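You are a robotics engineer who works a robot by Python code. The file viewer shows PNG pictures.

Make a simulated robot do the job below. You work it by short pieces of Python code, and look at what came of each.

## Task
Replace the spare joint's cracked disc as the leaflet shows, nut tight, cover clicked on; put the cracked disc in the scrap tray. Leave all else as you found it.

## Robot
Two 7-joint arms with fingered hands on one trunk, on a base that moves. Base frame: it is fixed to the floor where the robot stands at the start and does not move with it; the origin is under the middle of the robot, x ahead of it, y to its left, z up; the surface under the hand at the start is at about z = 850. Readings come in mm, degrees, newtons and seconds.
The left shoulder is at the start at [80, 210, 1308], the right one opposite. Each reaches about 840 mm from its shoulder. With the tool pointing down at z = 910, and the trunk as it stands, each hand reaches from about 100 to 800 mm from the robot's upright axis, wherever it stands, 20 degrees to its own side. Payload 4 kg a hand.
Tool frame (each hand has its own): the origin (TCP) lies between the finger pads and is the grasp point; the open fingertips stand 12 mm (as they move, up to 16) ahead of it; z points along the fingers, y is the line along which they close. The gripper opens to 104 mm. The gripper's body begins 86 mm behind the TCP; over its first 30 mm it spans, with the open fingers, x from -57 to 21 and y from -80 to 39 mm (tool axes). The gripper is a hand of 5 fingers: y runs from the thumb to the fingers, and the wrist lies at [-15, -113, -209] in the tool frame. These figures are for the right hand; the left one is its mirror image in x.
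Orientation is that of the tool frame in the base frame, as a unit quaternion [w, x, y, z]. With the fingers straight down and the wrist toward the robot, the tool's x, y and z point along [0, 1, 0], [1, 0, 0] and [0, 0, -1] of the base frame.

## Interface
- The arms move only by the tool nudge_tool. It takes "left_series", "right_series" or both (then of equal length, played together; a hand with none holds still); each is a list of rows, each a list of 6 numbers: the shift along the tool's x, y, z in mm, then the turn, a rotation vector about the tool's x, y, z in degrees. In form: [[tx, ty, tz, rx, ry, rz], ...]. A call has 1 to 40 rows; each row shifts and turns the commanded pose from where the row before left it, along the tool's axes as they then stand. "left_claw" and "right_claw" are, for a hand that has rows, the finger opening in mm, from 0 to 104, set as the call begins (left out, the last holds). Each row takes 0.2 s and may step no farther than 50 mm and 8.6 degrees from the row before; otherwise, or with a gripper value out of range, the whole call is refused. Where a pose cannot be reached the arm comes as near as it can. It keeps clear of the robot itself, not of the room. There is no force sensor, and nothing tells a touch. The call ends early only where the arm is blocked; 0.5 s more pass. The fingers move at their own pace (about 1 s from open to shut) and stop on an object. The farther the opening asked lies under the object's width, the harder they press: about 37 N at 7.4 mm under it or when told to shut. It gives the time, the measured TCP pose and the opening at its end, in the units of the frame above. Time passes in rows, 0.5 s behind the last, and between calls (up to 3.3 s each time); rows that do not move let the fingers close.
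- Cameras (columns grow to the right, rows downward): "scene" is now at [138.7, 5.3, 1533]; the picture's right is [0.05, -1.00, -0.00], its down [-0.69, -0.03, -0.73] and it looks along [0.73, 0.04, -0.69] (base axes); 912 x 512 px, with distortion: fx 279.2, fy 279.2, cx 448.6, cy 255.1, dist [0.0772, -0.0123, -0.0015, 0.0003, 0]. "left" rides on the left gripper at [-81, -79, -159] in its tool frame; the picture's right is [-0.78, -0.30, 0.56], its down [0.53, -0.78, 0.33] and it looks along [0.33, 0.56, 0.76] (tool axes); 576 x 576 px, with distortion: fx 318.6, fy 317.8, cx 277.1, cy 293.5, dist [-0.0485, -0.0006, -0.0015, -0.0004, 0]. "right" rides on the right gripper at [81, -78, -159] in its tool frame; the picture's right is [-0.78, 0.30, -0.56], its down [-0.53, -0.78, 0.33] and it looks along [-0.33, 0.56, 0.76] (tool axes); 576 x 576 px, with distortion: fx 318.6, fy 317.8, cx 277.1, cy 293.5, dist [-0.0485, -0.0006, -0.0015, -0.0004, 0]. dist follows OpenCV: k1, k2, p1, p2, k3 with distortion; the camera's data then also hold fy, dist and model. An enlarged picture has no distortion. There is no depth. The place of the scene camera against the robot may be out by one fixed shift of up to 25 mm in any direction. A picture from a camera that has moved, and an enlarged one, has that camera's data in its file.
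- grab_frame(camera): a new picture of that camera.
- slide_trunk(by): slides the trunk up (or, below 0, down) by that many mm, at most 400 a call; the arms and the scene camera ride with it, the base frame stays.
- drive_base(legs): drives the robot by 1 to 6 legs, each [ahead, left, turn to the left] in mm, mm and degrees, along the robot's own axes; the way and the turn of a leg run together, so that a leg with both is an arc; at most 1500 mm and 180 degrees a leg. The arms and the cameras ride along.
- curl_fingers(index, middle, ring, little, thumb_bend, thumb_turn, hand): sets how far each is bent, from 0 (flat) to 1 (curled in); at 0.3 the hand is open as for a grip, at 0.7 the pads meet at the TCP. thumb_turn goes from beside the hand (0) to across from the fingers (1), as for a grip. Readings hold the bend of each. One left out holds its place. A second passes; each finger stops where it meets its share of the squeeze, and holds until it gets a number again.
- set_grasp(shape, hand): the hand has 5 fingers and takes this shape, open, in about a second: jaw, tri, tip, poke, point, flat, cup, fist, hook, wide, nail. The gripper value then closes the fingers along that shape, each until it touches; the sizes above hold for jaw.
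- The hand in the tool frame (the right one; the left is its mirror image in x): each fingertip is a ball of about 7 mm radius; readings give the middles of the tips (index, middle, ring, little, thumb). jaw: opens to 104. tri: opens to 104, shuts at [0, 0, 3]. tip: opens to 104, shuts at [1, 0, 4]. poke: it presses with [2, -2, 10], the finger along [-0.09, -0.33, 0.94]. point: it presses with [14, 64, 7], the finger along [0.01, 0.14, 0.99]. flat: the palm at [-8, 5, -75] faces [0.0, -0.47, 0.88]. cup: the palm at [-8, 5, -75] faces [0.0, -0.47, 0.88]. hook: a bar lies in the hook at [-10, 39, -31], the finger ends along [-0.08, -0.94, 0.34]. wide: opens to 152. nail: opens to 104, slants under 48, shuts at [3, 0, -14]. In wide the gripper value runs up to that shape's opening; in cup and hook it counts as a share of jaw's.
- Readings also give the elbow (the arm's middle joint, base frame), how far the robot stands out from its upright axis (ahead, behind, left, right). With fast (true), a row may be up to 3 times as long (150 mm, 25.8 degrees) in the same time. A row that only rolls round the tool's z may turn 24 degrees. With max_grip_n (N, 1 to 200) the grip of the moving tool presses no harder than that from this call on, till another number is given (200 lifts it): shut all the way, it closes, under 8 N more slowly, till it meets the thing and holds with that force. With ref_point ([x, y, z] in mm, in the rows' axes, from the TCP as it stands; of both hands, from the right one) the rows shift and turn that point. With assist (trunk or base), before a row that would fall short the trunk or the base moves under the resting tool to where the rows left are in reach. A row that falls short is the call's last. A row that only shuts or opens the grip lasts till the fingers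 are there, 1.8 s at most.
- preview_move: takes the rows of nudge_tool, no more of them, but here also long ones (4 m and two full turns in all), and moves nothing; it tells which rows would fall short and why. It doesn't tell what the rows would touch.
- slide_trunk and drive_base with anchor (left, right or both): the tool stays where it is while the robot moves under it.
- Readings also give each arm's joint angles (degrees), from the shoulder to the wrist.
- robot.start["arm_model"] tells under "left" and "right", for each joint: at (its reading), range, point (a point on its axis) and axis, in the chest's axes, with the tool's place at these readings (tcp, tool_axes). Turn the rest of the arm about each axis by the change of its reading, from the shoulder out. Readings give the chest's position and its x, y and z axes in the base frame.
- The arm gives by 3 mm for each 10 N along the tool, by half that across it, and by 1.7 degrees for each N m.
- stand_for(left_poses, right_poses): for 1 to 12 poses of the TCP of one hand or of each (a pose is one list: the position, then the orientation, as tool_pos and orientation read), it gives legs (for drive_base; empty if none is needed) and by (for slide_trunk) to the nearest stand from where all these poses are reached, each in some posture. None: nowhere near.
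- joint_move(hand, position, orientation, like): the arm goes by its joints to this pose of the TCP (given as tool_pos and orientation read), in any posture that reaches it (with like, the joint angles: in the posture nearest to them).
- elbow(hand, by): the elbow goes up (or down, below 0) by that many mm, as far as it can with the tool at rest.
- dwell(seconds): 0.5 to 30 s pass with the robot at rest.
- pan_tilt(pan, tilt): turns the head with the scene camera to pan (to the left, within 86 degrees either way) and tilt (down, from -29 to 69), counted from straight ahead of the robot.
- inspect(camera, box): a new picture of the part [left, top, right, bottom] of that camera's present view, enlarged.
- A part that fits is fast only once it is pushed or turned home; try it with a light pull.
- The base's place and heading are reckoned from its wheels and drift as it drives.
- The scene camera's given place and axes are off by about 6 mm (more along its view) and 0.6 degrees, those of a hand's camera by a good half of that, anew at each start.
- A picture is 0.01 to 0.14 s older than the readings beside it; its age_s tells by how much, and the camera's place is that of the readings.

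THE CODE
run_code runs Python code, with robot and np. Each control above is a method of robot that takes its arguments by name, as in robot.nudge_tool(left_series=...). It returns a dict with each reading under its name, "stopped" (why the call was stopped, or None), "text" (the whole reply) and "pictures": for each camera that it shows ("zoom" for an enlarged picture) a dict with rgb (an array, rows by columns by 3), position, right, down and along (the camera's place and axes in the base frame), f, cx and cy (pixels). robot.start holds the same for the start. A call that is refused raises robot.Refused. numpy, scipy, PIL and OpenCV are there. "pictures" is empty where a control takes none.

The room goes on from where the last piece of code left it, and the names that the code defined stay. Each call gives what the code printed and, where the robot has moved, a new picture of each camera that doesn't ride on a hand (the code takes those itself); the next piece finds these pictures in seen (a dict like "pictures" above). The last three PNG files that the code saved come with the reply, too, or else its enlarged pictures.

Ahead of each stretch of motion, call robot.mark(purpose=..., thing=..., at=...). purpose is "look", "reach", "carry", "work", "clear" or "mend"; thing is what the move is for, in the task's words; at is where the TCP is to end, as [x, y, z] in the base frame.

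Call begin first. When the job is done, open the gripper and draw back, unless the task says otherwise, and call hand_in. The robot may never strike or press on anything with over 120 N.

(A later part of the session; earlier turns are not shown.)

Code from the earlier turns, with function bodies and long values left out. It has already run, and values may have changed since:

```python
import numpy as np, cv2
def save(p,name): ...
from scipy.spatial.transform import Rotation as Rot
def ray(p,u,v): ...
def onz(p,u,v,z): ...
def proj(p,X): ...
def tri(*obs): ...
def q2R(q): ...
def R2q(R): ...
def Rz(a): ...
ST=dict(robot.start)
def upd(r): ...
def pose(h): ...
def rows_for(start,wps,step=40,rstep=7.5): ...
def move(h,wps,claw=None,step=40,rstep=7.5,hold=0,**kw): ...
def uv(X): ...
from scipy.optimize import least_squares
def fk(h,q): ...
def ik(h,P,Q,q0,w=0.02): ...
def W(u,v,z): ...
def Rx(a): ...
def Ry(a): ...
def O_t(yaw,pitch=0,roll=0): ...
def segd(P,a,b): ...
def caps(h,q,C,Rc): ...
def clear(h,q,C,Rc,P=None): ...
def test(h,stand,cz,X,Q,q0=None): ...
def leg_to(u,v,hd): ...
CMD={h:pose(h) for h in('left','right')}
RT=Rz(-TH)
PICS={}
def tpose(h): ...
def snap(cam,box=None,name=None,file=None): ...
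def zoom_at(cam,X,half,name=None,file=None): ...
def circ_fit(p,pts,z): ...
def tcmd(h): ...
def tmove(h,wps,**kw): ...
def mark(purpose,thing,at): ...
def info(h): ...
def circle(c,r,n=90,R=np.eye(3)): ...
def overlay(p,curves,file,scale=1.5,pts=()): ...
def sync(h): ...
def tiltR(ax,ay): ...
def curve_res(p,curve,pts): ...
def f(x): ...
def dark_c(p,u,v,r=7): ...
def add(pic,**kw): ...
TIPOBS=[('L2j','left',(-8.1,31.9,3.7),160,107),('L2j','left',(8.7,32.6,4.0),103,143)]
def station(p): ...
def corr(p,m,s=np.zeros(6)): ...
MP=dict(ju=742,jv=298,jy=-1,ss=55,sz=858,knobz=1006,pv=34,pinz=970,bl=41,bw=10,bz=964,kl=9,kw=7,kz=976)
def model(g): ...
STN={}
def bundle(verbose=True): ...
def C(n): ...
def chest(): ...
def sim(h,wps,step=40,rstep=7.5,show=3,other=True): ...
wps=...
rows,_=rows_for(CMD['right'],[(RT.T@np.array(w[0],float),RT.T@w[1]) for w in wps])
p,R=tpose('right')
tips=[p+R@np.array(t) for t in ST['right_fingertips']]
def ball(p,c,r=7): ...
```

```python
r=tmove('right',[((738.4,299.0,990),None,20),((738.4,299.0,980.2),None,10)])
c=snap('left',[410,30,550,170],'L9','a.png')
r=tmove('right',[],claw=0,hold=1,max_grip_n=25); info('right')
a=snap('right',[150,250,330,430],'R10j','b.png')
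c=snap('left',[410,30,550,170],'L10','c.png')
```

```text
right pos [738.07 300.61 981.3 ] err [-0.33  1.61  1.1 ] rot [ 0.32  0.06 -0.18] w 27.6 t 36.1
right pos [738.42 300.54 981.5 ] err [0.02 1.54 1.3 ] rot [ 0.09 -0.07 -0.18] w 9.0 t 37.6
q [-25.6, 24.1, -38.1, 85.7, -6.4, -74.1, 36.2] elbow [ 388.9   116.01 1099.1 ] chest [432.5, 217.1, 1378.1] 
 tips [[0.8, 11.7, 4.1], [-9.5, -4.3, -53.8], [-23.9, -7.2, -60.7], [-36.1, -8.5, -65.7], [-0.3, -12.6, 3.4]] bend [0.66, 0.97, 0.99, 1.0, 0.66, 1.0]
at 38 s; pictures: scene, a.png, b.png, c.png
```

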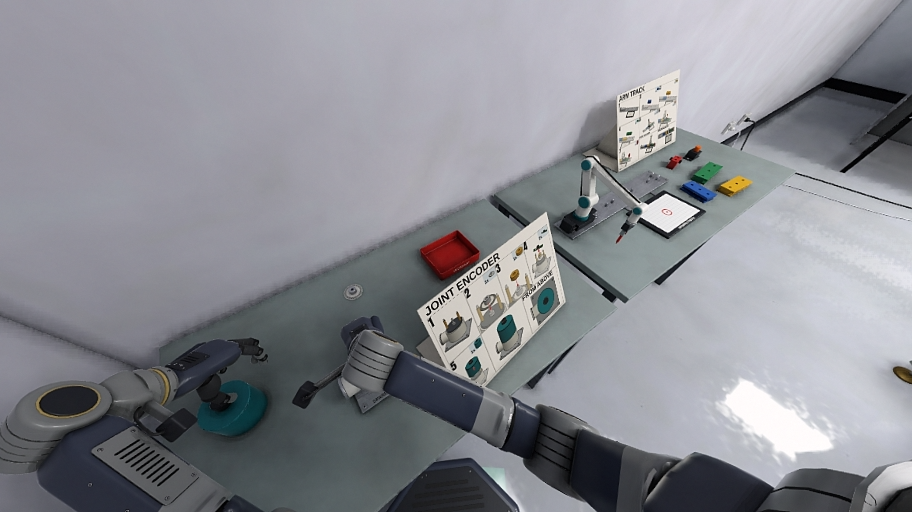

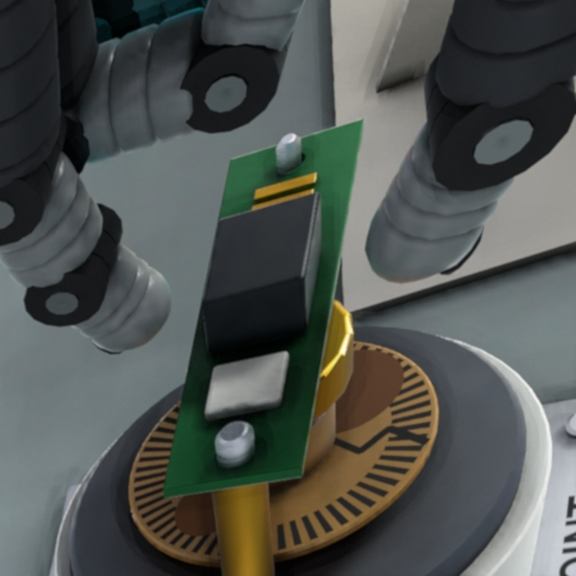

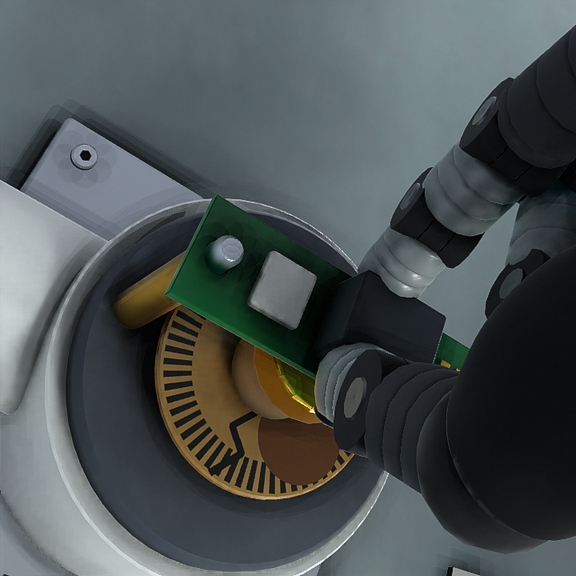

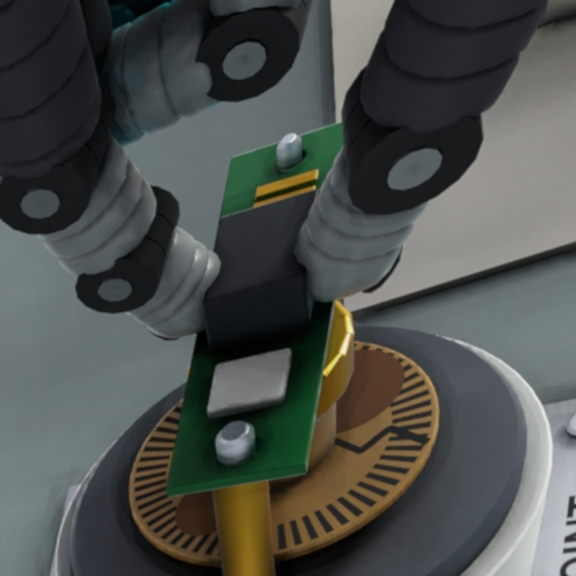

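```python
BOARD_CMD=tcmd('right'); BOARD_READ=tpose('right')
mark('work','board',BOARD_CMD[0]+[0,0,16])
r=tmove('right',[(BOARD_CMD[0]+[0,0,8],None,2),(BOARD_CMD[0]+[0,0,16],None,4)]); info('right')
a=snap('right',[150,250,330,430],'R11j','b.png')
c=snap('left',[410,10,550,150],'L11','c.png')
```

```text
right pos [738.49 299.27 997.8 ] err [0.09 0.27 1.6 ] rot [ 0.09 -0.07 -0.18] w 8.5 t 39.2
q [-25.8, 25.3, -37.7, 87.3, -5.6, -76.7, 35.7] elbow [ 397.95  120.88 1101.7 ] chest [432.3, 217.1, 1378.1] 
 tips [[1.3, 12.1, 3.7], [-7.9, -1.9, -59.1], [-25.4, -5.6, -64.8], [-37.0, -5.6, -70.3], [-0.3, -12.6, 3.4]] bend [0.66, 1.0, 1.0, 1.0, 0.66, 1.0]
at 39 s; pictures: scene, b.png, c.png
```

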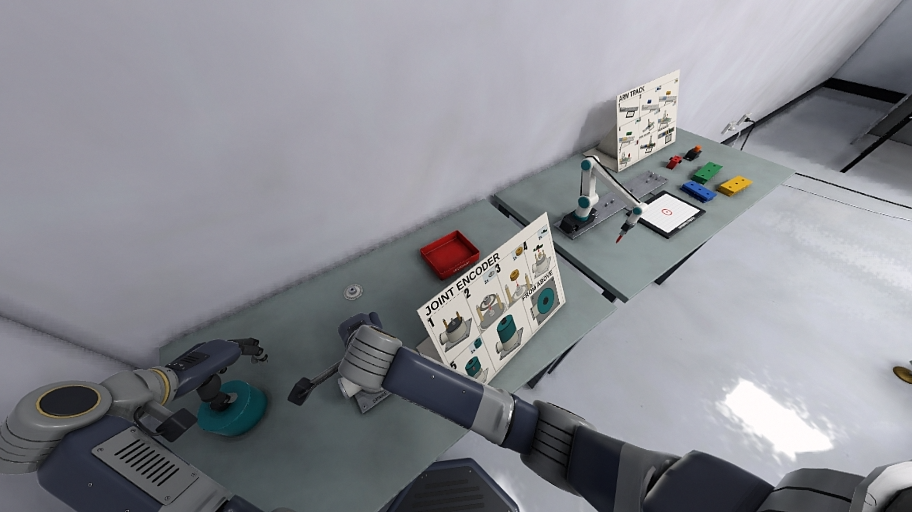

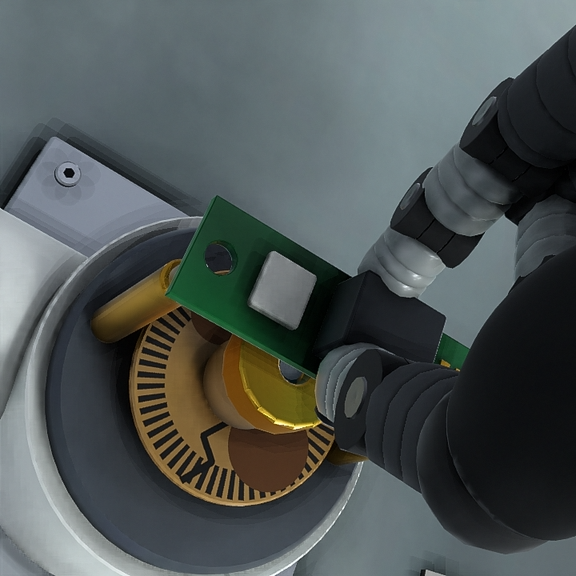

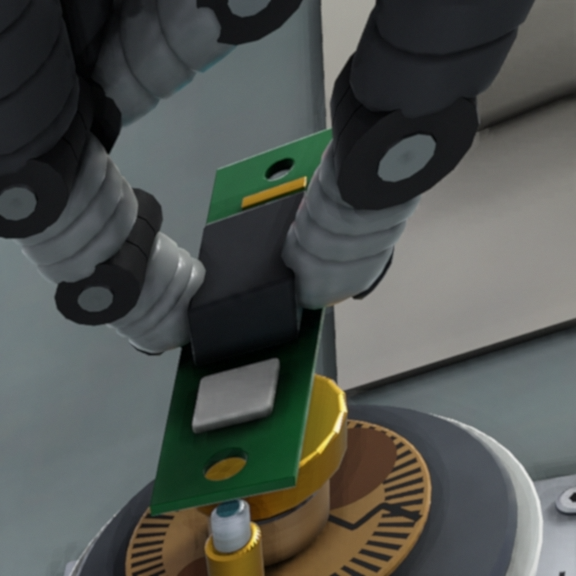

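```python
wpsR=[((738.4,299,1005),None,15),((640,296,1010),O_t(-0.9)),((560,262,1000),O_t(0)),((532,190,990),O_t(3))]
sim('right',wpsR,show=2)
Cc,Rc=chest()
qR,_=ik('right',Rc.T@(np.array(wpsR[-1][0])-Cc),Rc.T@wpsR[-1][1],np.array([-8,-10,-25,125,-8,-75,5.]))
oc=caps('right',qR,Cc,Rc)
for yaw in (-60,-40,-20,0,5):
    q,e=ik('left',Rc.T@(np.array([739,297.6,957])-Cc),Rc.T@O_t(yaw),np.array([-5,-10,-4,115,-6,-70,9.]))
    mc=caps('left',q,Cc,Rc); d=min((segd(np.linspace(a,b,12),a2,b2)-r1-r2,k1,k2) for k1,(a,b,r1) in mc.items() for k2,(a2,b2,r2) in oc.items())
    print(yaw,np.round(q),d,clear('left',q,Cc,Rc))
rows,_=rows_for(CMD['right'],[(RT.T@np.array(w[0],float),None if w[1] is None else RT.T@w[1]) for w in wpsR])
print(len(rows),robot.preview_move(right_series=rows)['text'])
```

```text
0 [ 738.  299. 1005.] [-26.  26. -37.  87.  -5. -78.  35.] e 0.0 hand 62 other 74 ('cam', 'cam') elb [ 401.  119. 1102.]
2 [ 673.  297. 1008.] [-24.  15. -40. 101. -11. -82.  34.] e 0.0 fing 61 other 55 ('cam', 'upper') elb [ 344.  121. 1085.]
4 [ 613.  285. 1007.] [-22.   1. -39. 112. -18. -82.  30.] e 0.0 fing 53 other 44 ('cam', 'upper') elb [ 273.  129. 1078.]
6 [ 560.  262. 1000.] [-23. -15. -34. 122. -23. -75.  23.] e 0.0 fing 49 other 68 ('cam', 'elbow') elb [ 190.  141. 1092.]
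8 [532. 190. 990.] [-22. -27. -14. 128.  -6. -64.  -1.] e 0.0 fing 28 other 139 ('cam', 'elbow') elb [ 129.  159. 1121.]
-60 [ -2.  -9.   5. 111.  21. -71. -34.] (np.float64(106.52149716077216), 'cam', 'fing') {'upper': 372, 'elbow': 353, 'fore': 181, 'wrist': 170, 'hand': 116, 'fing': 111, 'cam': 130}
-40 [ -5. -12.  -1. 113.   3. -64.  -5.] (np.float64(74.44362054803432), 'cam', 'fing') {'upper': 387, 'elbow': 376, 'fore': 163, 'wrist': 154, 'hand': 114, 'fing': 118, 'cam': 96}
-20 [ -6. -12.  -9. 113. -18. -68.  26.] (np.float64(54.740942132578965), 'cam', 'fing') {'upper': 387, 'elbow': 380, 'fore': 140, 'wrist': 134, 'hand': 107, 'fing': 124, 'cam': 59}
0 [-10.  -7. -14. 109. -31. -80.  53.] (np.float64(56.165610965605225), 'cam', 'fing') {'upper': 373, 'elbow': 363, 'fore': 111, 'wrist': 110, 'hand': 91, 'fing': 128, 'cam': 21}
5 [-11.  -6. -14. 108. -33. -83.  59.] (np.float64(60.42044778324831), 'cam', 'fing') {'upper': 365, 'elbow': 356, 'fore': 103, 'wrist': 103, 'hand': 86, 'fing': 129, 'cam': 12}
9 every row is in reach
right fingertips at the last pose, as now bent (base frame): [[576.0, -21.0, 988.0], [559.0, -25.0, 1051.0], [551.0, -41.0, 1057.0], [546.0, -52.0, 1062.0], [552.0, -14.0, 989.0]]
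at 39 s; pictures: scene
```

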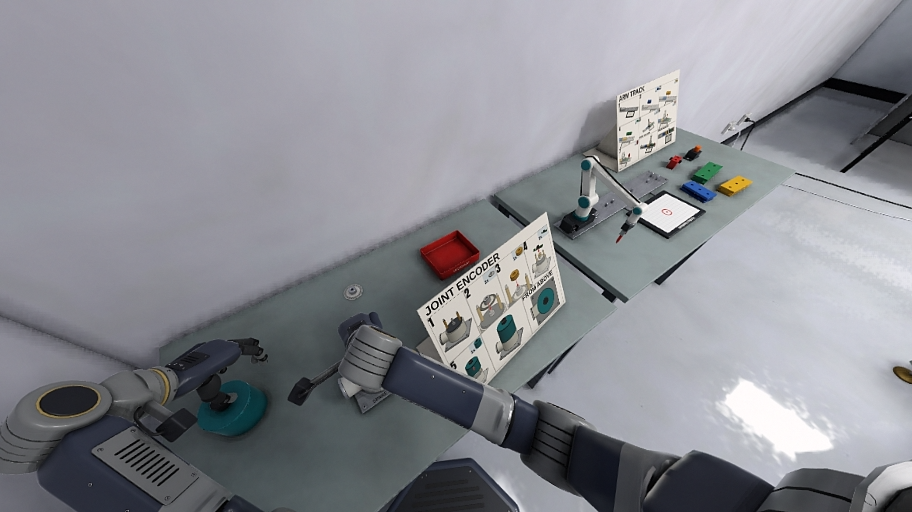

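```python
wpsR=[((738.4,299,1006),None,15),((640,296,1012),O_t(-0.9)),((555,262,1005),O_t(0)),((520,205,1000),O_t(3))]
mark('carry','board',wpsR[-1][0])
r=tmove('right',wpsR); info('right')
R12=snap('right',name='R12',file='a.png')
a=zoom_at('right',(739,297.6,945),48,'R12j','b.png')
c=zoom_at('left',(739,297.6,950),55,'L12j','c.png')
d=zoom_at('scene',(739,297.6,950),24,'S12j')
```

```text
right pos [519.69 206.19 999.8 ] err [-0.31  1.19 -0.2 ] rot [-0.19  0.12 -0.36] w 8.5 t 42.1
q [-20.6, -29.9, -20.0, 130.8, -12.3, -65.5, 3.4] elbow [ 120.95  159.31 1127.  ] chest [432.3, 217.2, 1377.5] 
 tips [[1.3, 12.1, 3.7], [-7.9, -1.9, -59.1], [-25.4, -5.6, -64.8], [-37.0, -5.6, -70.3], [-0.3, -12.6, 3.4]] bend [0.66, 1.0, 1.0, 1.0, 0.66, 1.0]
at 42 s; pictures: scene, a.png, b.png, c.png
```

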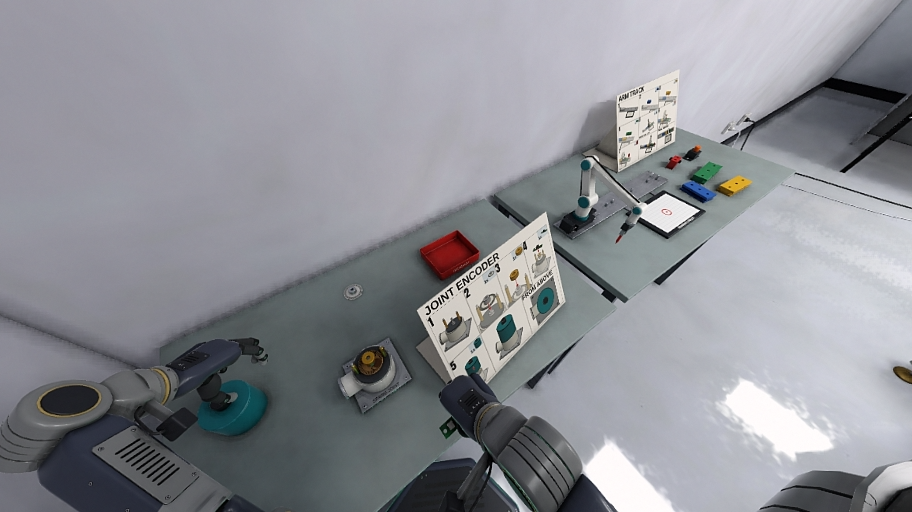

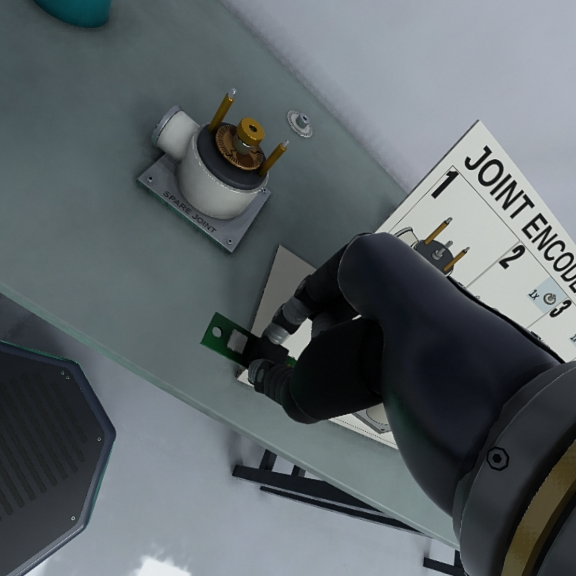

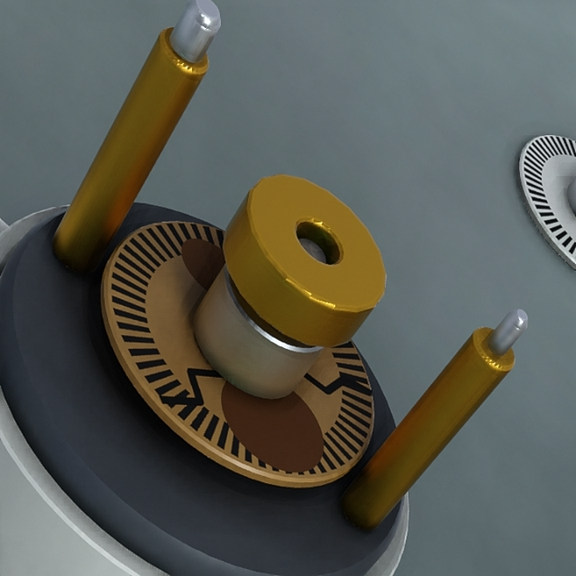

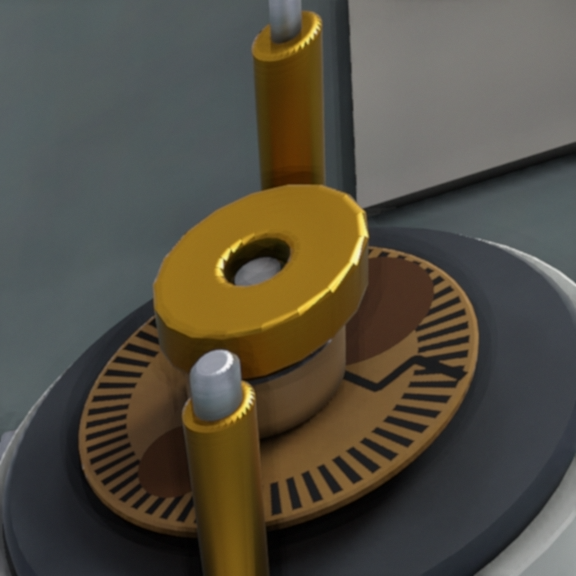

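```python
e=snap('right',[130,80,310,260],'R12p','c.png')
add('R12j',pinL=(206,12),pinR=(520,316))
add('L12j',pinL=(213,362))
add('R10j',sBL=(85,156,8),pinL=(232,247))
add('R11j',sBL=(68,173,8))
add('R12',sFL=(150,179,3),sFR=(229,243,3))
bundle()
JU,JV=MP['ju'],MP['jv']
def fitcirc(obs,x0,fix=None):
    def f(x):
        c=x[:3].copy()
        if fix is not None: c[:2]=fix
        return np.r_[np.concatenate([curve_res(C(n),circle(c,x[3],240),pts) for n,pts in obs]),1e-3*(x-x0)]
    s=least_squares(f,np.array(x0,float)); return s.x,round(float(np.abs(s.fun).max()),1)
print('nut top',fitcirc([('R12j',[(275,176),(252,193),(250,225),(283,278),(335,306),(370,306),(386,275),(362,222),(320,187)]),('L12j',[(155,290),(178,243),(240,196),(300,184),(350,195),(368,235),(340,290),(280,330),(200,338),(165,320)])],[JU,JV,958,14]))
print('nut hole',tri((C('R12j'),320,243),(C('L12j'),257,260)))
print('nut bottom',fitcirc([('R12j',[(224,250),(236,285),(275,328),(320,346),(345,340)]),('L12j',[(160,345),(265,374),(330,338),(362,295)])],[JU,JV,948,14],(JU,JV)))
print('hub bottom',fitcirc([('R12j',[(193,325),(205,358),(240,389),(275,399)]),('L12j',[(270,436),(310,421),(340,390)])],[JU,JV,934,11],(JU,JV)))
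print('disc',fitcirc([('R12j',[(105,275),(125,238),(170,221),(120,345),(170,420),(240,470),(300,484),(350,466),(375,415)]),('L12j',[(80,440),(100,380),(110,500),(170,530),(300,515),(400,455),(460,385),(477,330),(450,275),(400,249)])],[JU,JV,934,27]))
```

```text
{'ju': (739.0, 0.89), 'jv': (297.71, 0.55), 'jy': (-1.06, 0.14), 'ss': (55.07, 0.15), 'sz': (860.88, 1.2), 'knobz': (1007.56, 1.4), 'pv': (33.97, 0.11), 'pinz': (975.23, 1.11), 'bl': (40.07, 0.13), 'bw': (10.91, 0.06), 'bz': (969.55, 1.11), 'kl': (9.49, 0.09), 'kw': (7.57, 0.07), 'kz': (982.41, 1.11)}
{'left': array([ 0.84,  0.01, -0.2 , -0.26,  0.33,  0.02]), 'right': array([ 2.54,  0.5 , -0.25,  0.12, -0.23,  0.06]), 'scene': array([ -5.09, -21.27,   1.45,  -0.14,   0.31,   0.24])}
  big ('L7b', 'kBL') [0.06 2.58]
  big ('L7b', 'kFR') [ 0.39 -2.5 ]
  big ('R8j', 'bFL') [-0.19 -2.81]
tips [-0.71  0.05  0.24 -0.41 -0.09  0.56]
nut top (array([738.83, 298.08, 958.02,  13.83]), 5.8)
nut hole (array([739.05, 297.63, 958.13]), [0.41, 0.41])
nut bottom (array([739.  , 297.71, 948.95,  13.74]), 3.1)
hub bottom (array([739.  , 297.71, 932.78,  12.35]), 3.9)
disc (array([739.01, 297.59, 930.47,  27.84]), 4.8)
at 42 s; pictures: c.png
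```

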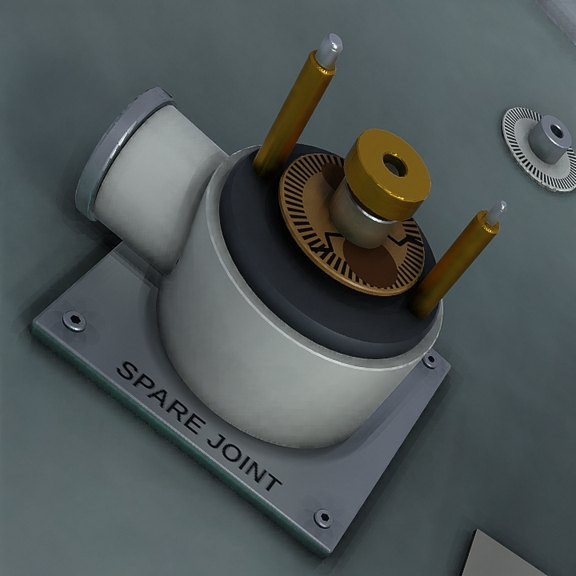

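```python
pl=model(MP)['pinL'];pr=model(MP)['pinR']
cv=[circle((JU,JV,958),14),circle((JU,JV,948.5),14),circle((JU,JV,931),11),circle((JU,JV,944),11),circle((JU,JV,930.5),28),circle((JU,JV,958),4),circle((pl[0],pl[1],968),4),circle((pr[0],pr[1],968),4),circle((JU,JV,954),3)]
overlay(C('R12j'),cv,'a.png',pts=[pl,pr]); overlay(C('L12j'),cv,'b.png',pts=[pl,pr])
```

```text
at 42 s; pictures: a.png, b.png
```

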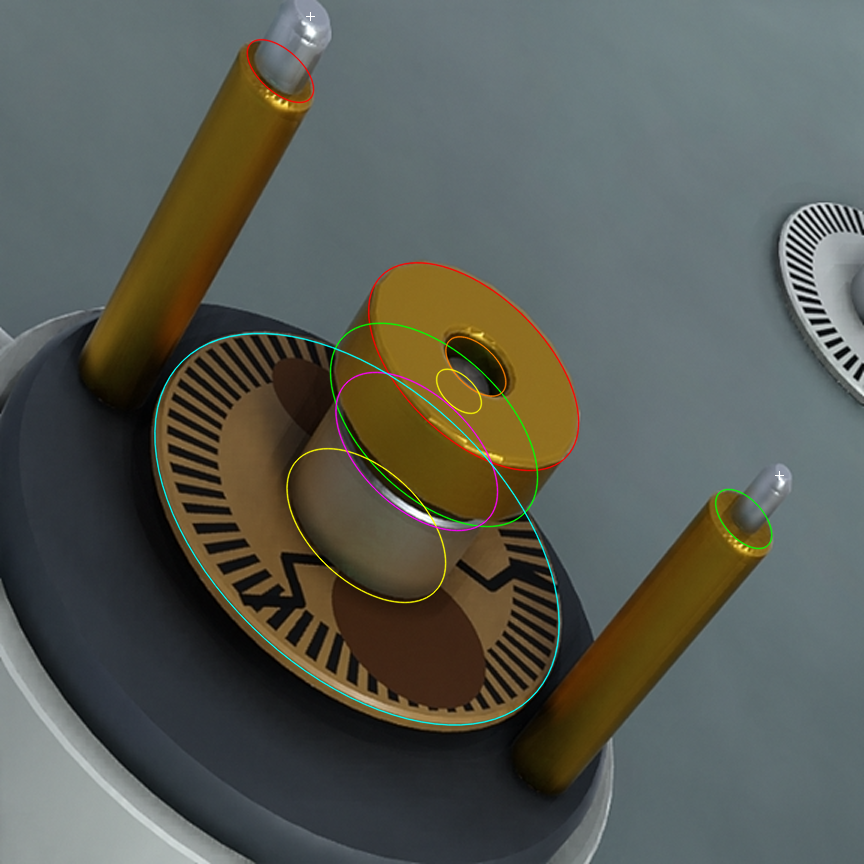

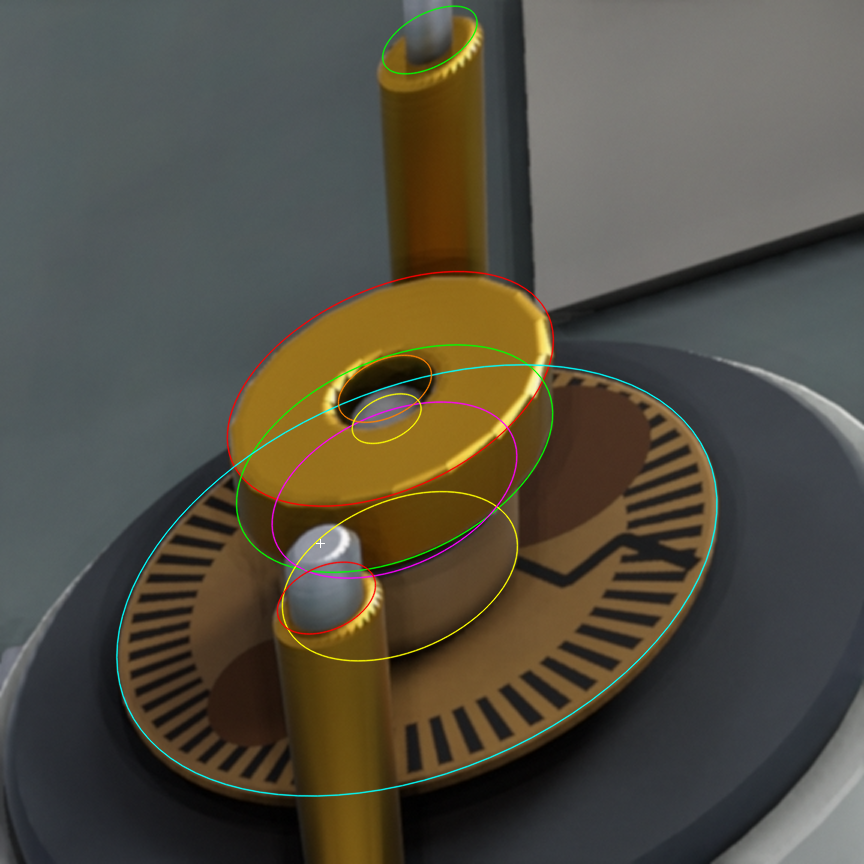

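```python
for k,v in STN.items(): print(k[0],np.array(k[1:]),v)
mark('reach','nut',(JU,JV,957))
r=upd(robot.set_grasp(shape='tip',hand='left'))
r=tmove('left',[((765,345,1005),O_t(-55)),((JU,JV,988),O_t(-55),25)],claw=33); info('left')
a=zoom_at('left',(JU,JV,965),70,'L13j','a.png')
b=snap('right',[200,50,320,170],'R13j','b.png')
```

```text
left [ 631.64  262.99 1265.4 ] [-0.32  0.48 -0.03  0.06  0.04  0.01]
left [ 633.65  267.98 1185.4 ] [-0.17 -0.23 -0.05 -0.02  0.02 -0.  ]
left [ 634.2   265.51 1162.1 ] [-0.24  0.15 -0.14  0.01  0.03  0.01]
left [ 635.98  266.97 1199.6 ] [ 0.4  -0.41  0.08 -0.   -0.03 -0.03]
left [ 665.97  288.2  1315.6 ] [ 0.11  0.06 -0.02 -0.01 -0.03  0.  ]
left [ 708.01  509.09 1169.8 ] [ 0.38  0.23  0.04 -0.03 -0.04  0.03]
scene [ 426.8   289.76 1591.1 ] [ 0.02 -0.01  0.05 -0.   -0.    0.01]
scene [ 427.08  289.34 1591.1 ] [ 0.   -0.   -0.03  0.01  0.   -0.02]
left [ 708.81  509.51 1169.5 ] [-0.18 -0.07 -0.2   0.02  0.04  0.  ]
right [ 665.29  377.95 1173.1 ] [-0.32  0.17 -0.63  0.01  0.07  0.  ]
left [ 707.98  509.72 1169.2 ] [-0.25 -0.18  0.12 -0.02  0.01 -0.02]
right [ 439.41  284.   1159.3 ] [-0.1   0.03  0.26  0.   -0.01 -0.  ]
right [ 661.38  382.1  1139.9 ] [ 0.67 -0.2   0.48  0.   -0.06  0.01]
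right [ 662.29  381.71 1155.6 ] [ 0.08 -0.03  0.04 -0.   -0.01 -0.  ]
left pos [740.17 297.47 988.6 ] err [ 1.17 -0.25  0.6 ] rot [ 0.25  0.26 -0.3 ] w 32.2 t 45.1
q [2.3, -7.5, -0.4, 116.3, 16.3, -75.8, -26.5] elbow [ 441.8   531.67 1082.9 ] chest [431.3, 216.9, 1377.6] 
 tips [[-0.2, 22.5, 3.8], [9.0, -4.1, -47.2], [25.5, -7.3, -56.6], [37.3, -7.6, -62.2], [0.1, -24.9, 2.8]] bend [0.57, 0.93, 0.95, 0.96, 0.58, 1.0]
at 45 s; pictures: scene, a.png, b.png
```

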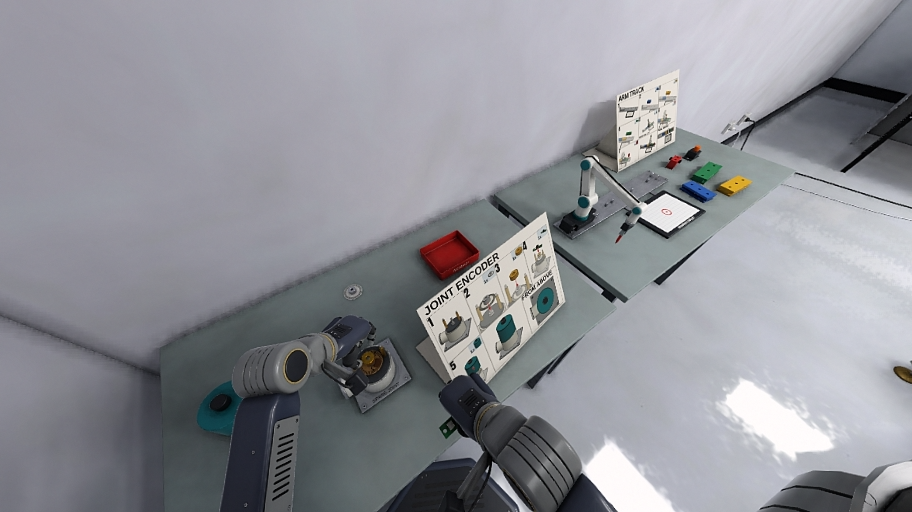

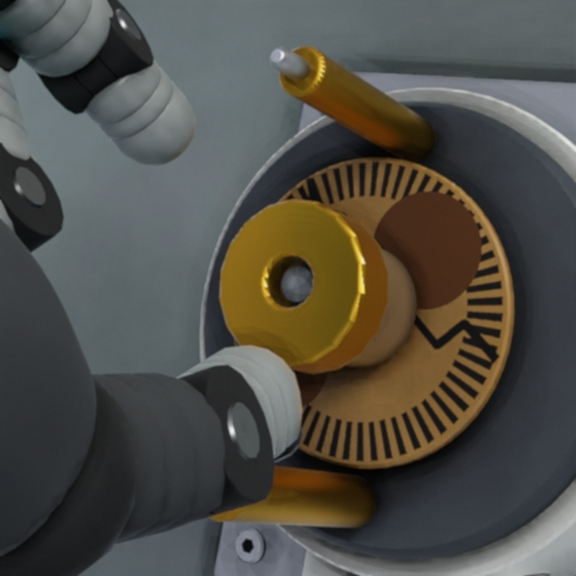

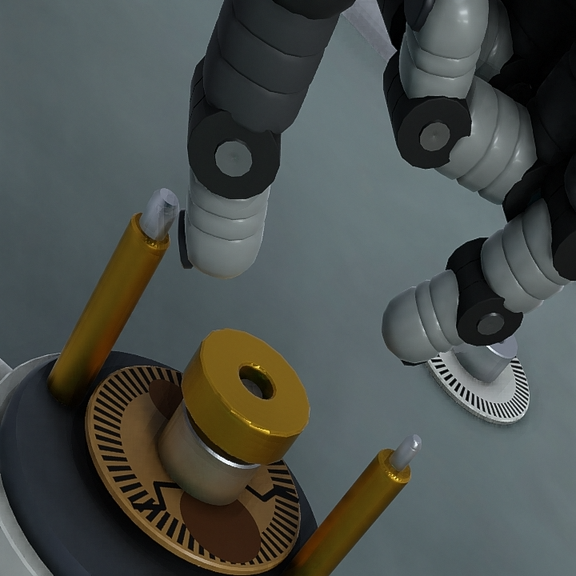

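```python
MP['nutz']=958
_m=model
def model(g):
    M=_m(g); M['nut']=np.array([g['ju'],g['jv'],g['nutz']]); return M
add('L13j',pinR=(277,56),nut=(287,282),sBL=(249,545,8))
add('R13j',pinL=(168,195),pinR=(415,441),nut=(257,381))
add('R12j',nut=(320,243)); add('L12j',nut=(257,260))
bundle(); JU,JV=MP['ju'],MP['jv']
print('index',tri((C('L13j'),156,124),(C('R13j'),413,330)))
p,R=tpose('left'); tips=[p+R@np.array(t) for t in ST['left_fingertips']]; print(tips[0],tips[4])
print('station',STN[station(PICS['L13j'])])
for n,fn in(('L13j','a.png'),('R13j','b.png')):
    q=C(n); overlay(q,[ball(q,tips[0]),ball(q,tips[4]),circle((JU,JV,MP['nutz']),14)],fn)
```

```text
{'ju': (739.14, 0.85), 'jv': (297.57, 0.52), 'jy': (-1.02, 0.13), 'ss': (55.05, 0.14), 'sz': (860.91, 1.18), 'knobz': (1007.25, 1.38), 'pv': (34.02, 0.1), 'pinz': (975.31, 1.09), 'bl': (40.09, 0.12), 'bw': (10.91, 0.06), 'bz': (969.6, 1.09), 'kl': (9.5, 0.09), 'kw': (7.57, 0.07), 'kz': (982.46, 1.09), 'nutz': (958.35, 1.11)}
{'left': array([ 1.11,  0.12, -0.22, -0.23,  0.28, -0.03]), 'right': array([ 2.58,  0.39, -0.08,  0.12, -0.21,  0.01]), 'scene': array([ -4.97, -21.61,   1.65,  -0.14,   0.29,   0.21])}
  big ('L7b', 'kBL') [-0.    2.61]
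  big ('L7b', 'kFR') [ 0.34 -2.5 ]
  big ('R8j', 'bFL') [-0.21 -2.82]
  big ('L8', 'bFL') [ 0.32 -2.24]
tips [-0.85  0.06  0.1  -0.4  -0.31  0.73]
index (array([753.  , 277.98, 984.58]), [0.28, 0.28])
[752.8  278.87 984.66] [726.07 318.01 985.95]
station [-0.51 -0.02 -0.39  0.    0.02 -0.01]
at 45 s; pictures: a.png, b.png
```

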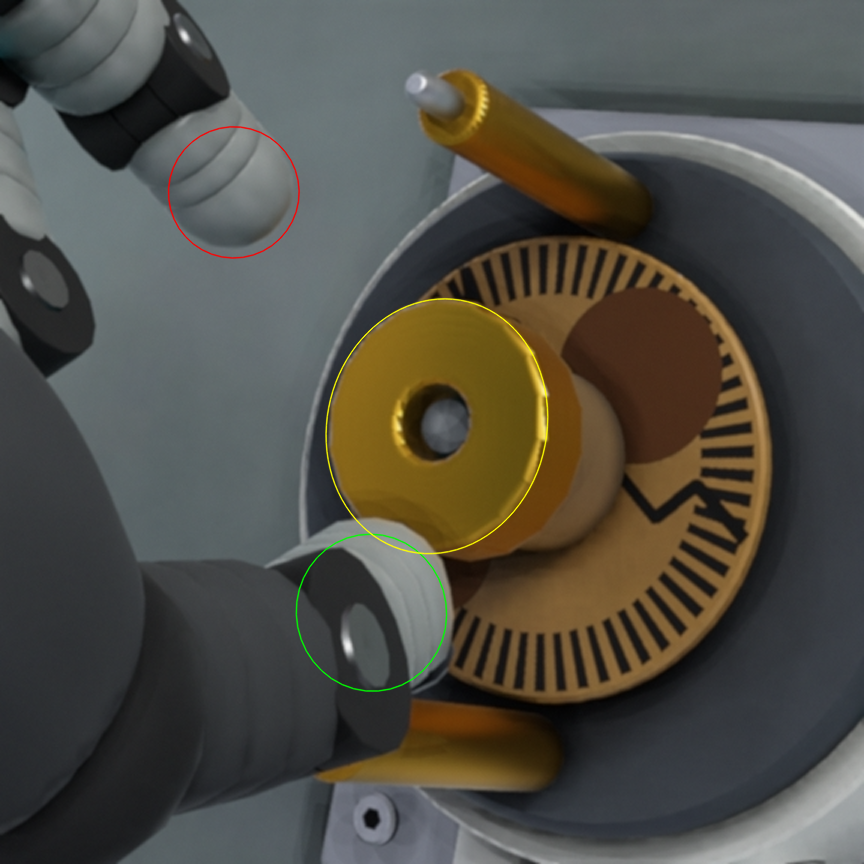

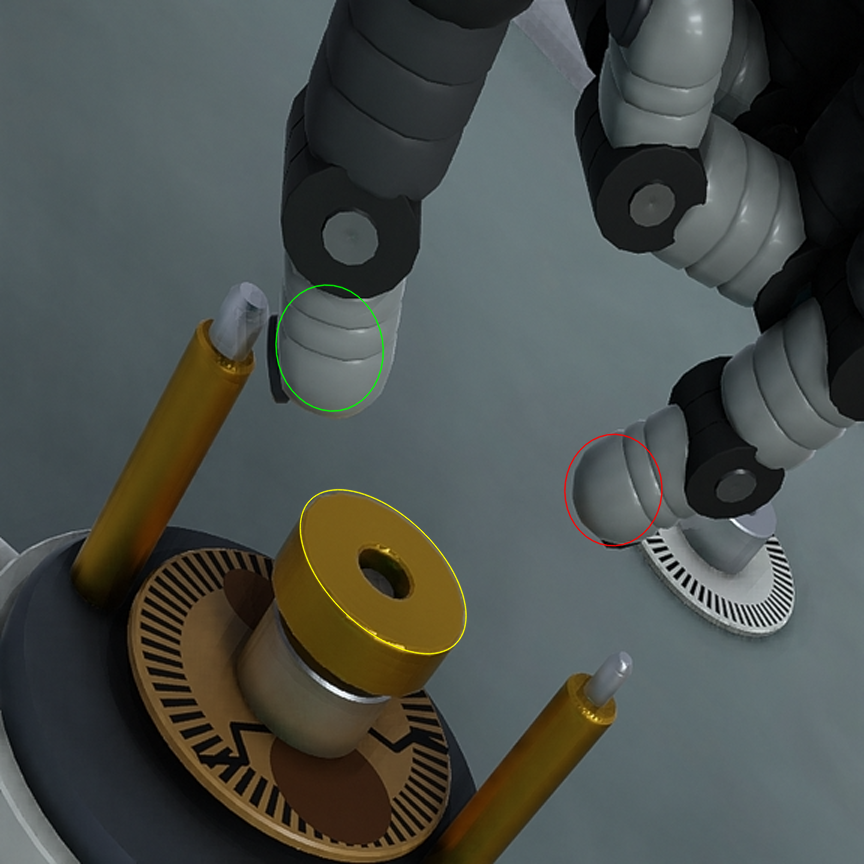

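```python
NP=np.array([738.6,297.7,956.3])
r=tmove('left',[((738.6,297.7,966),None,14),(NP,None,10)])
a=snap('left',[205,270,345,410],'L14j')
b=snap('right',[200,70,300,170],'R14j','a.png')
r=tmove('left',[],claw=0,hold=1,max_grip_n=30); info('left')
a=snap('left',[205,270,345,410],'L15j','b.png')
b=snap('right',[200,70,300,170],'R15j','c.png')
```

```text
left pos [738.15 298.49 957.6 ] err [-0.45  0.79  1.3 ] rot [ 0.15  0.21 -0.43] w 32.2 t 46.1
left pos [737.89 298.61 957.5 ] err [-0.71  0.91  1.2 ] rot [ 0.15  0.21 -0.43] w 19.3 t 47.4
q [2.3, -10.2, -0.3, 112.0, 17.0, -69.0, -28.6] elbow [ 431.79  536.85 1084.3 ] chest [431.3, 217.3, 1377.6] 
 tips [[0.4, 18.2, 4.3], [9.6, -3.9, -53.3], [25.3, -6.9, -61.3], [36.0, -8.1, -65.9], [-0.1, -17.0, 2.9]] bend [0.62, 0.97, 0.99, 1.0, 0.62, 1.0]
at 47 s; pictures: scene, a.png, b.png, c.png
```

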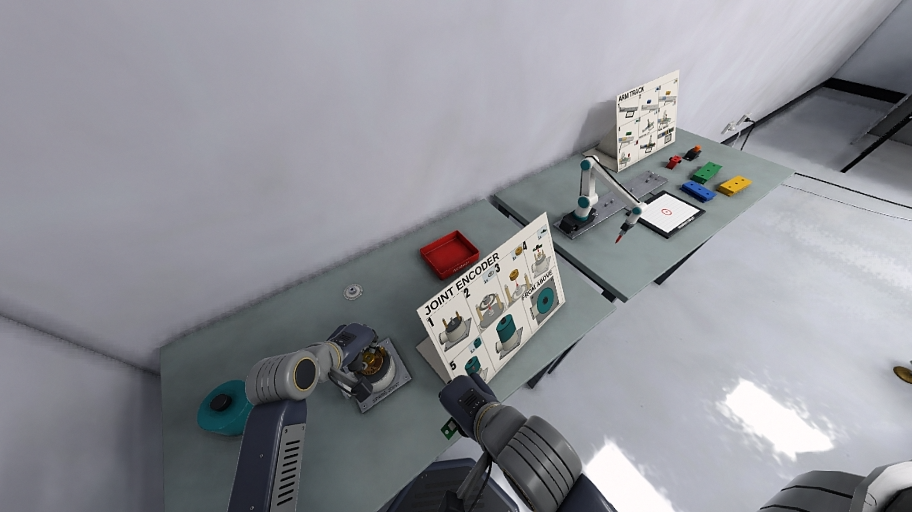

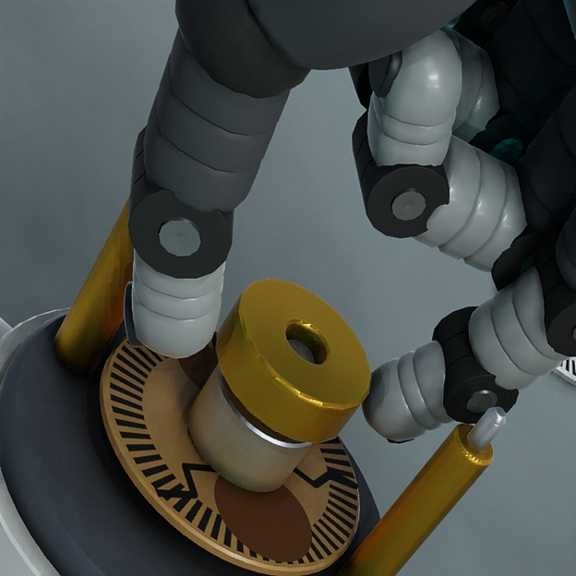

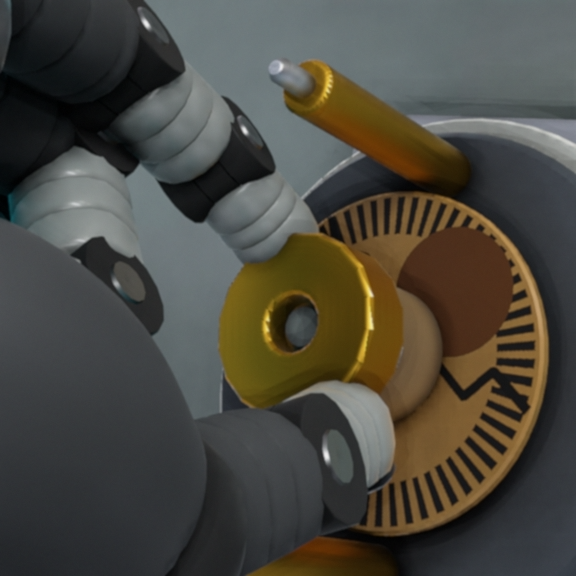

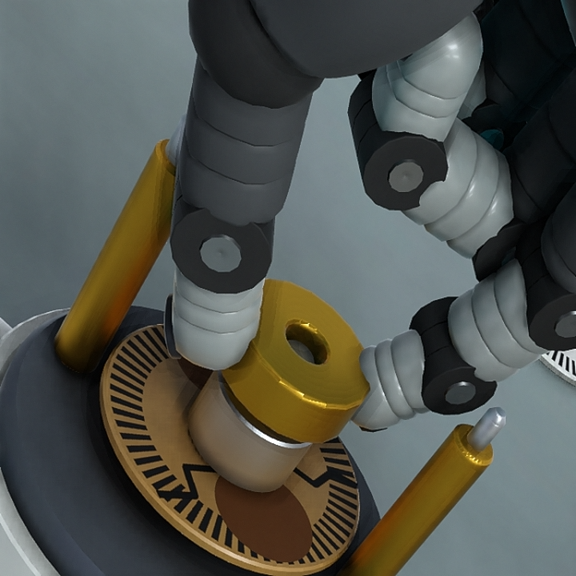

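```python
NP=np.array([739.1,297.4,956.3])
mark('work','nut',NP)
r=tmove('left',[(NP,O_t(0))],rstep=8); info('left')
a=snap('left',[205,270,345,410],'L16j','b.png')
b=snap('right',[200,70,300,170],'R16j','c.png')
c=snap('scene',[330,270,480,420],None,'a.png')
```

```text
left pos [737.26 296.96 957.2 ] err [-1.84 -0.44  0.9 ] rot [ 0.41 -0.   -0.16] w 19.2 t 49.3
q [-0.2, -8.2, -22.9, 109.8, -32.4, -79.0, 51.7] elbow [ 445.65  537.71 1083.7 ] chest [430.9, 217.3, 1377.6] 
 tips [[-0.2, 17.7, 3.6], [8.7, -1.9, -58.5], [25.2, -4.5, -66.2], [36.6, -5.5, -70.7], [0.2, -16.7, 3.3]] bend [0.62, 1.0, 1.0, 1.0, 0.62, 1.0]
at 49 s; pictures: scene, b.png, c.png, a.png
```

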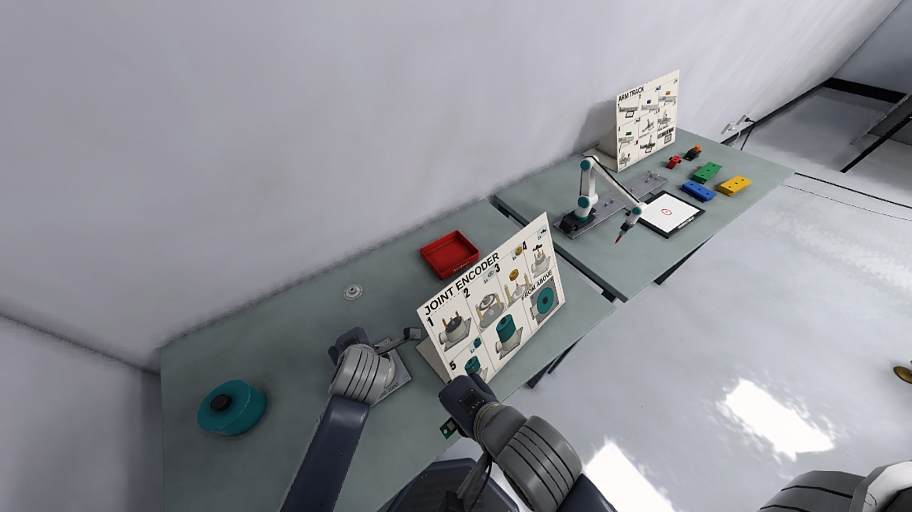

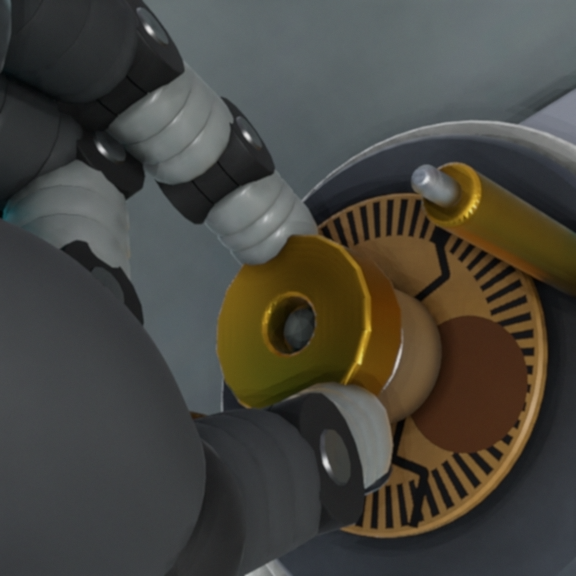

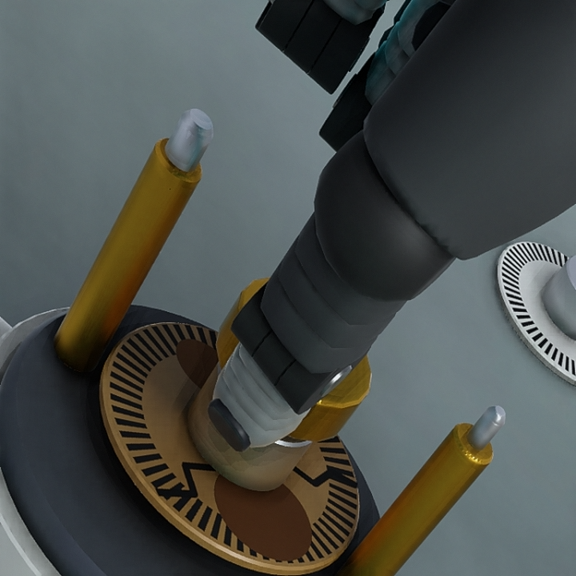

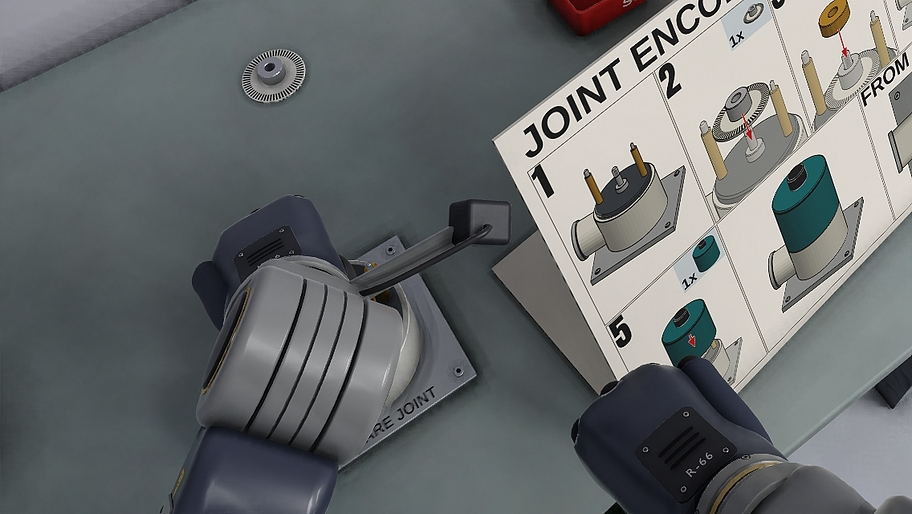

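```python
def stroke(h,claw,P,yaw0,yaw1,rstep=12,grip=None,lead=1,tail=()):
    # rows: wait for the fingers, then roll about the tool's z while drifting to P
    p0,R0=tcmd(h); rows,end=rows_for(CMD[h],[(RT.T@np.array(P,float),RT.T@O_t(yaw1))]+[(RT.T@np.array(t[0],float),None)+tuple(t[1:]) for t in tail],40,rstep)
    rows=[[0]*6]*lead+rows
    a={h+'_series':rows,h+'_claw':claw}
    if grip: a['max_grip_n']=grip
    r=upd(robot.nudge_tool(**a)); p,R=pose(h)
    if r['stopped']: print('STOPPED',r['stopped']); CMD[h]=(p,R)
    else: CMD[h]=end
    print('pos',RT@p,'err',RT@(p-end[0]),'rot',RT@np.degrees(Rot.from_matrix(R@end[1].T).as_rotvec()),'w',ST[h+'_width'],'tips',ST[h+'_fingertips'][0],ST[h+'_fingertips'][4],'t',ST['time_s'])
def gray(p): return cv2.GaussianBlur(np.asarray(p['rgb']).astype(np.float32).mean(2),(0,0),1.0)
def shift(pa,pb,box,m=25):
    A,B=gray(pa),gray(pb); x0,y0,x1,y1=box; T=A[y0:y1,x0:x1]
    X0,Y0=max(0,x0-m),max(0,y0-m); res=cv2.matchTemplate(B[Y0:y1+m,X0:x1+m],T,cv2.TM_CCOEFF_NORMED)
    j,i=np.unravel_index(res.argmax(),res.shape)
    def sub(a,b,c): return 0.5*(a-c)/(a-2*b+c)
    dx=sub(*res[j,i-1:i+2]) if 0<i<res.shape[1]-1 else 0; dy=sub(*res[j-1:j+2,i]) if 0<j<res.shape[0]-1 else 0
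    return np.array([X0+i+dx-x0,Y0+j+dy-y0]),float(res.max())
q=C('R14j'); ZPX=(proj(q,(JU,JV,959))-proj(q,(JU,JV,958)))[0]; print('px per mm up',ZPX)
def nut_rise(name):
    d,s=shift(PICS['R14j'],PICS[name],(278,312,338,372)); d0,s0=shift(PICS['R14j'],PICS[name],(150,470,300,560))
    dd=d-d0; print('nut shift',d,round(s,2),'disc',d0,round(s0,2),'rise mm %.2f side px %.2f'%(dd@ZPX/(ZPX@ZPX),np.cross(ZPX,dd)/np.linalg.norm(ZPX)))
try:
    stroke('left',31,(738.9,297.3,956.5),0,-58,rstep=15)
except robot.Refused as e:
    print('refused',e); stroke('left',31,(738.9,297.3,956.5),0,-58,rstep=8.4)
b=snap('right',[200,70,300,170],'R17j','c.png'); nut_rise('R17j')
a=snap('left',[205,270,345,410],'L17j','b.png')
```

```text
px per mm up [ 2.72 -3.99]
pos [739.64 298.01 956.7 ] err [0.74 0.71 0.2 ] rot [ 0.05  0.15 -0.3 ] w 31.4 tips [-0.3, 22.4, 4.4] [0.0, -23.3, 2.6] t 51.4
nut shift [-0.25 -0.36] 0.99 disc [-0.89  0.19] 1.0 rise mm 0.17 side px 0.22
at 51 s; pictures: scene, c.png, b.png
```

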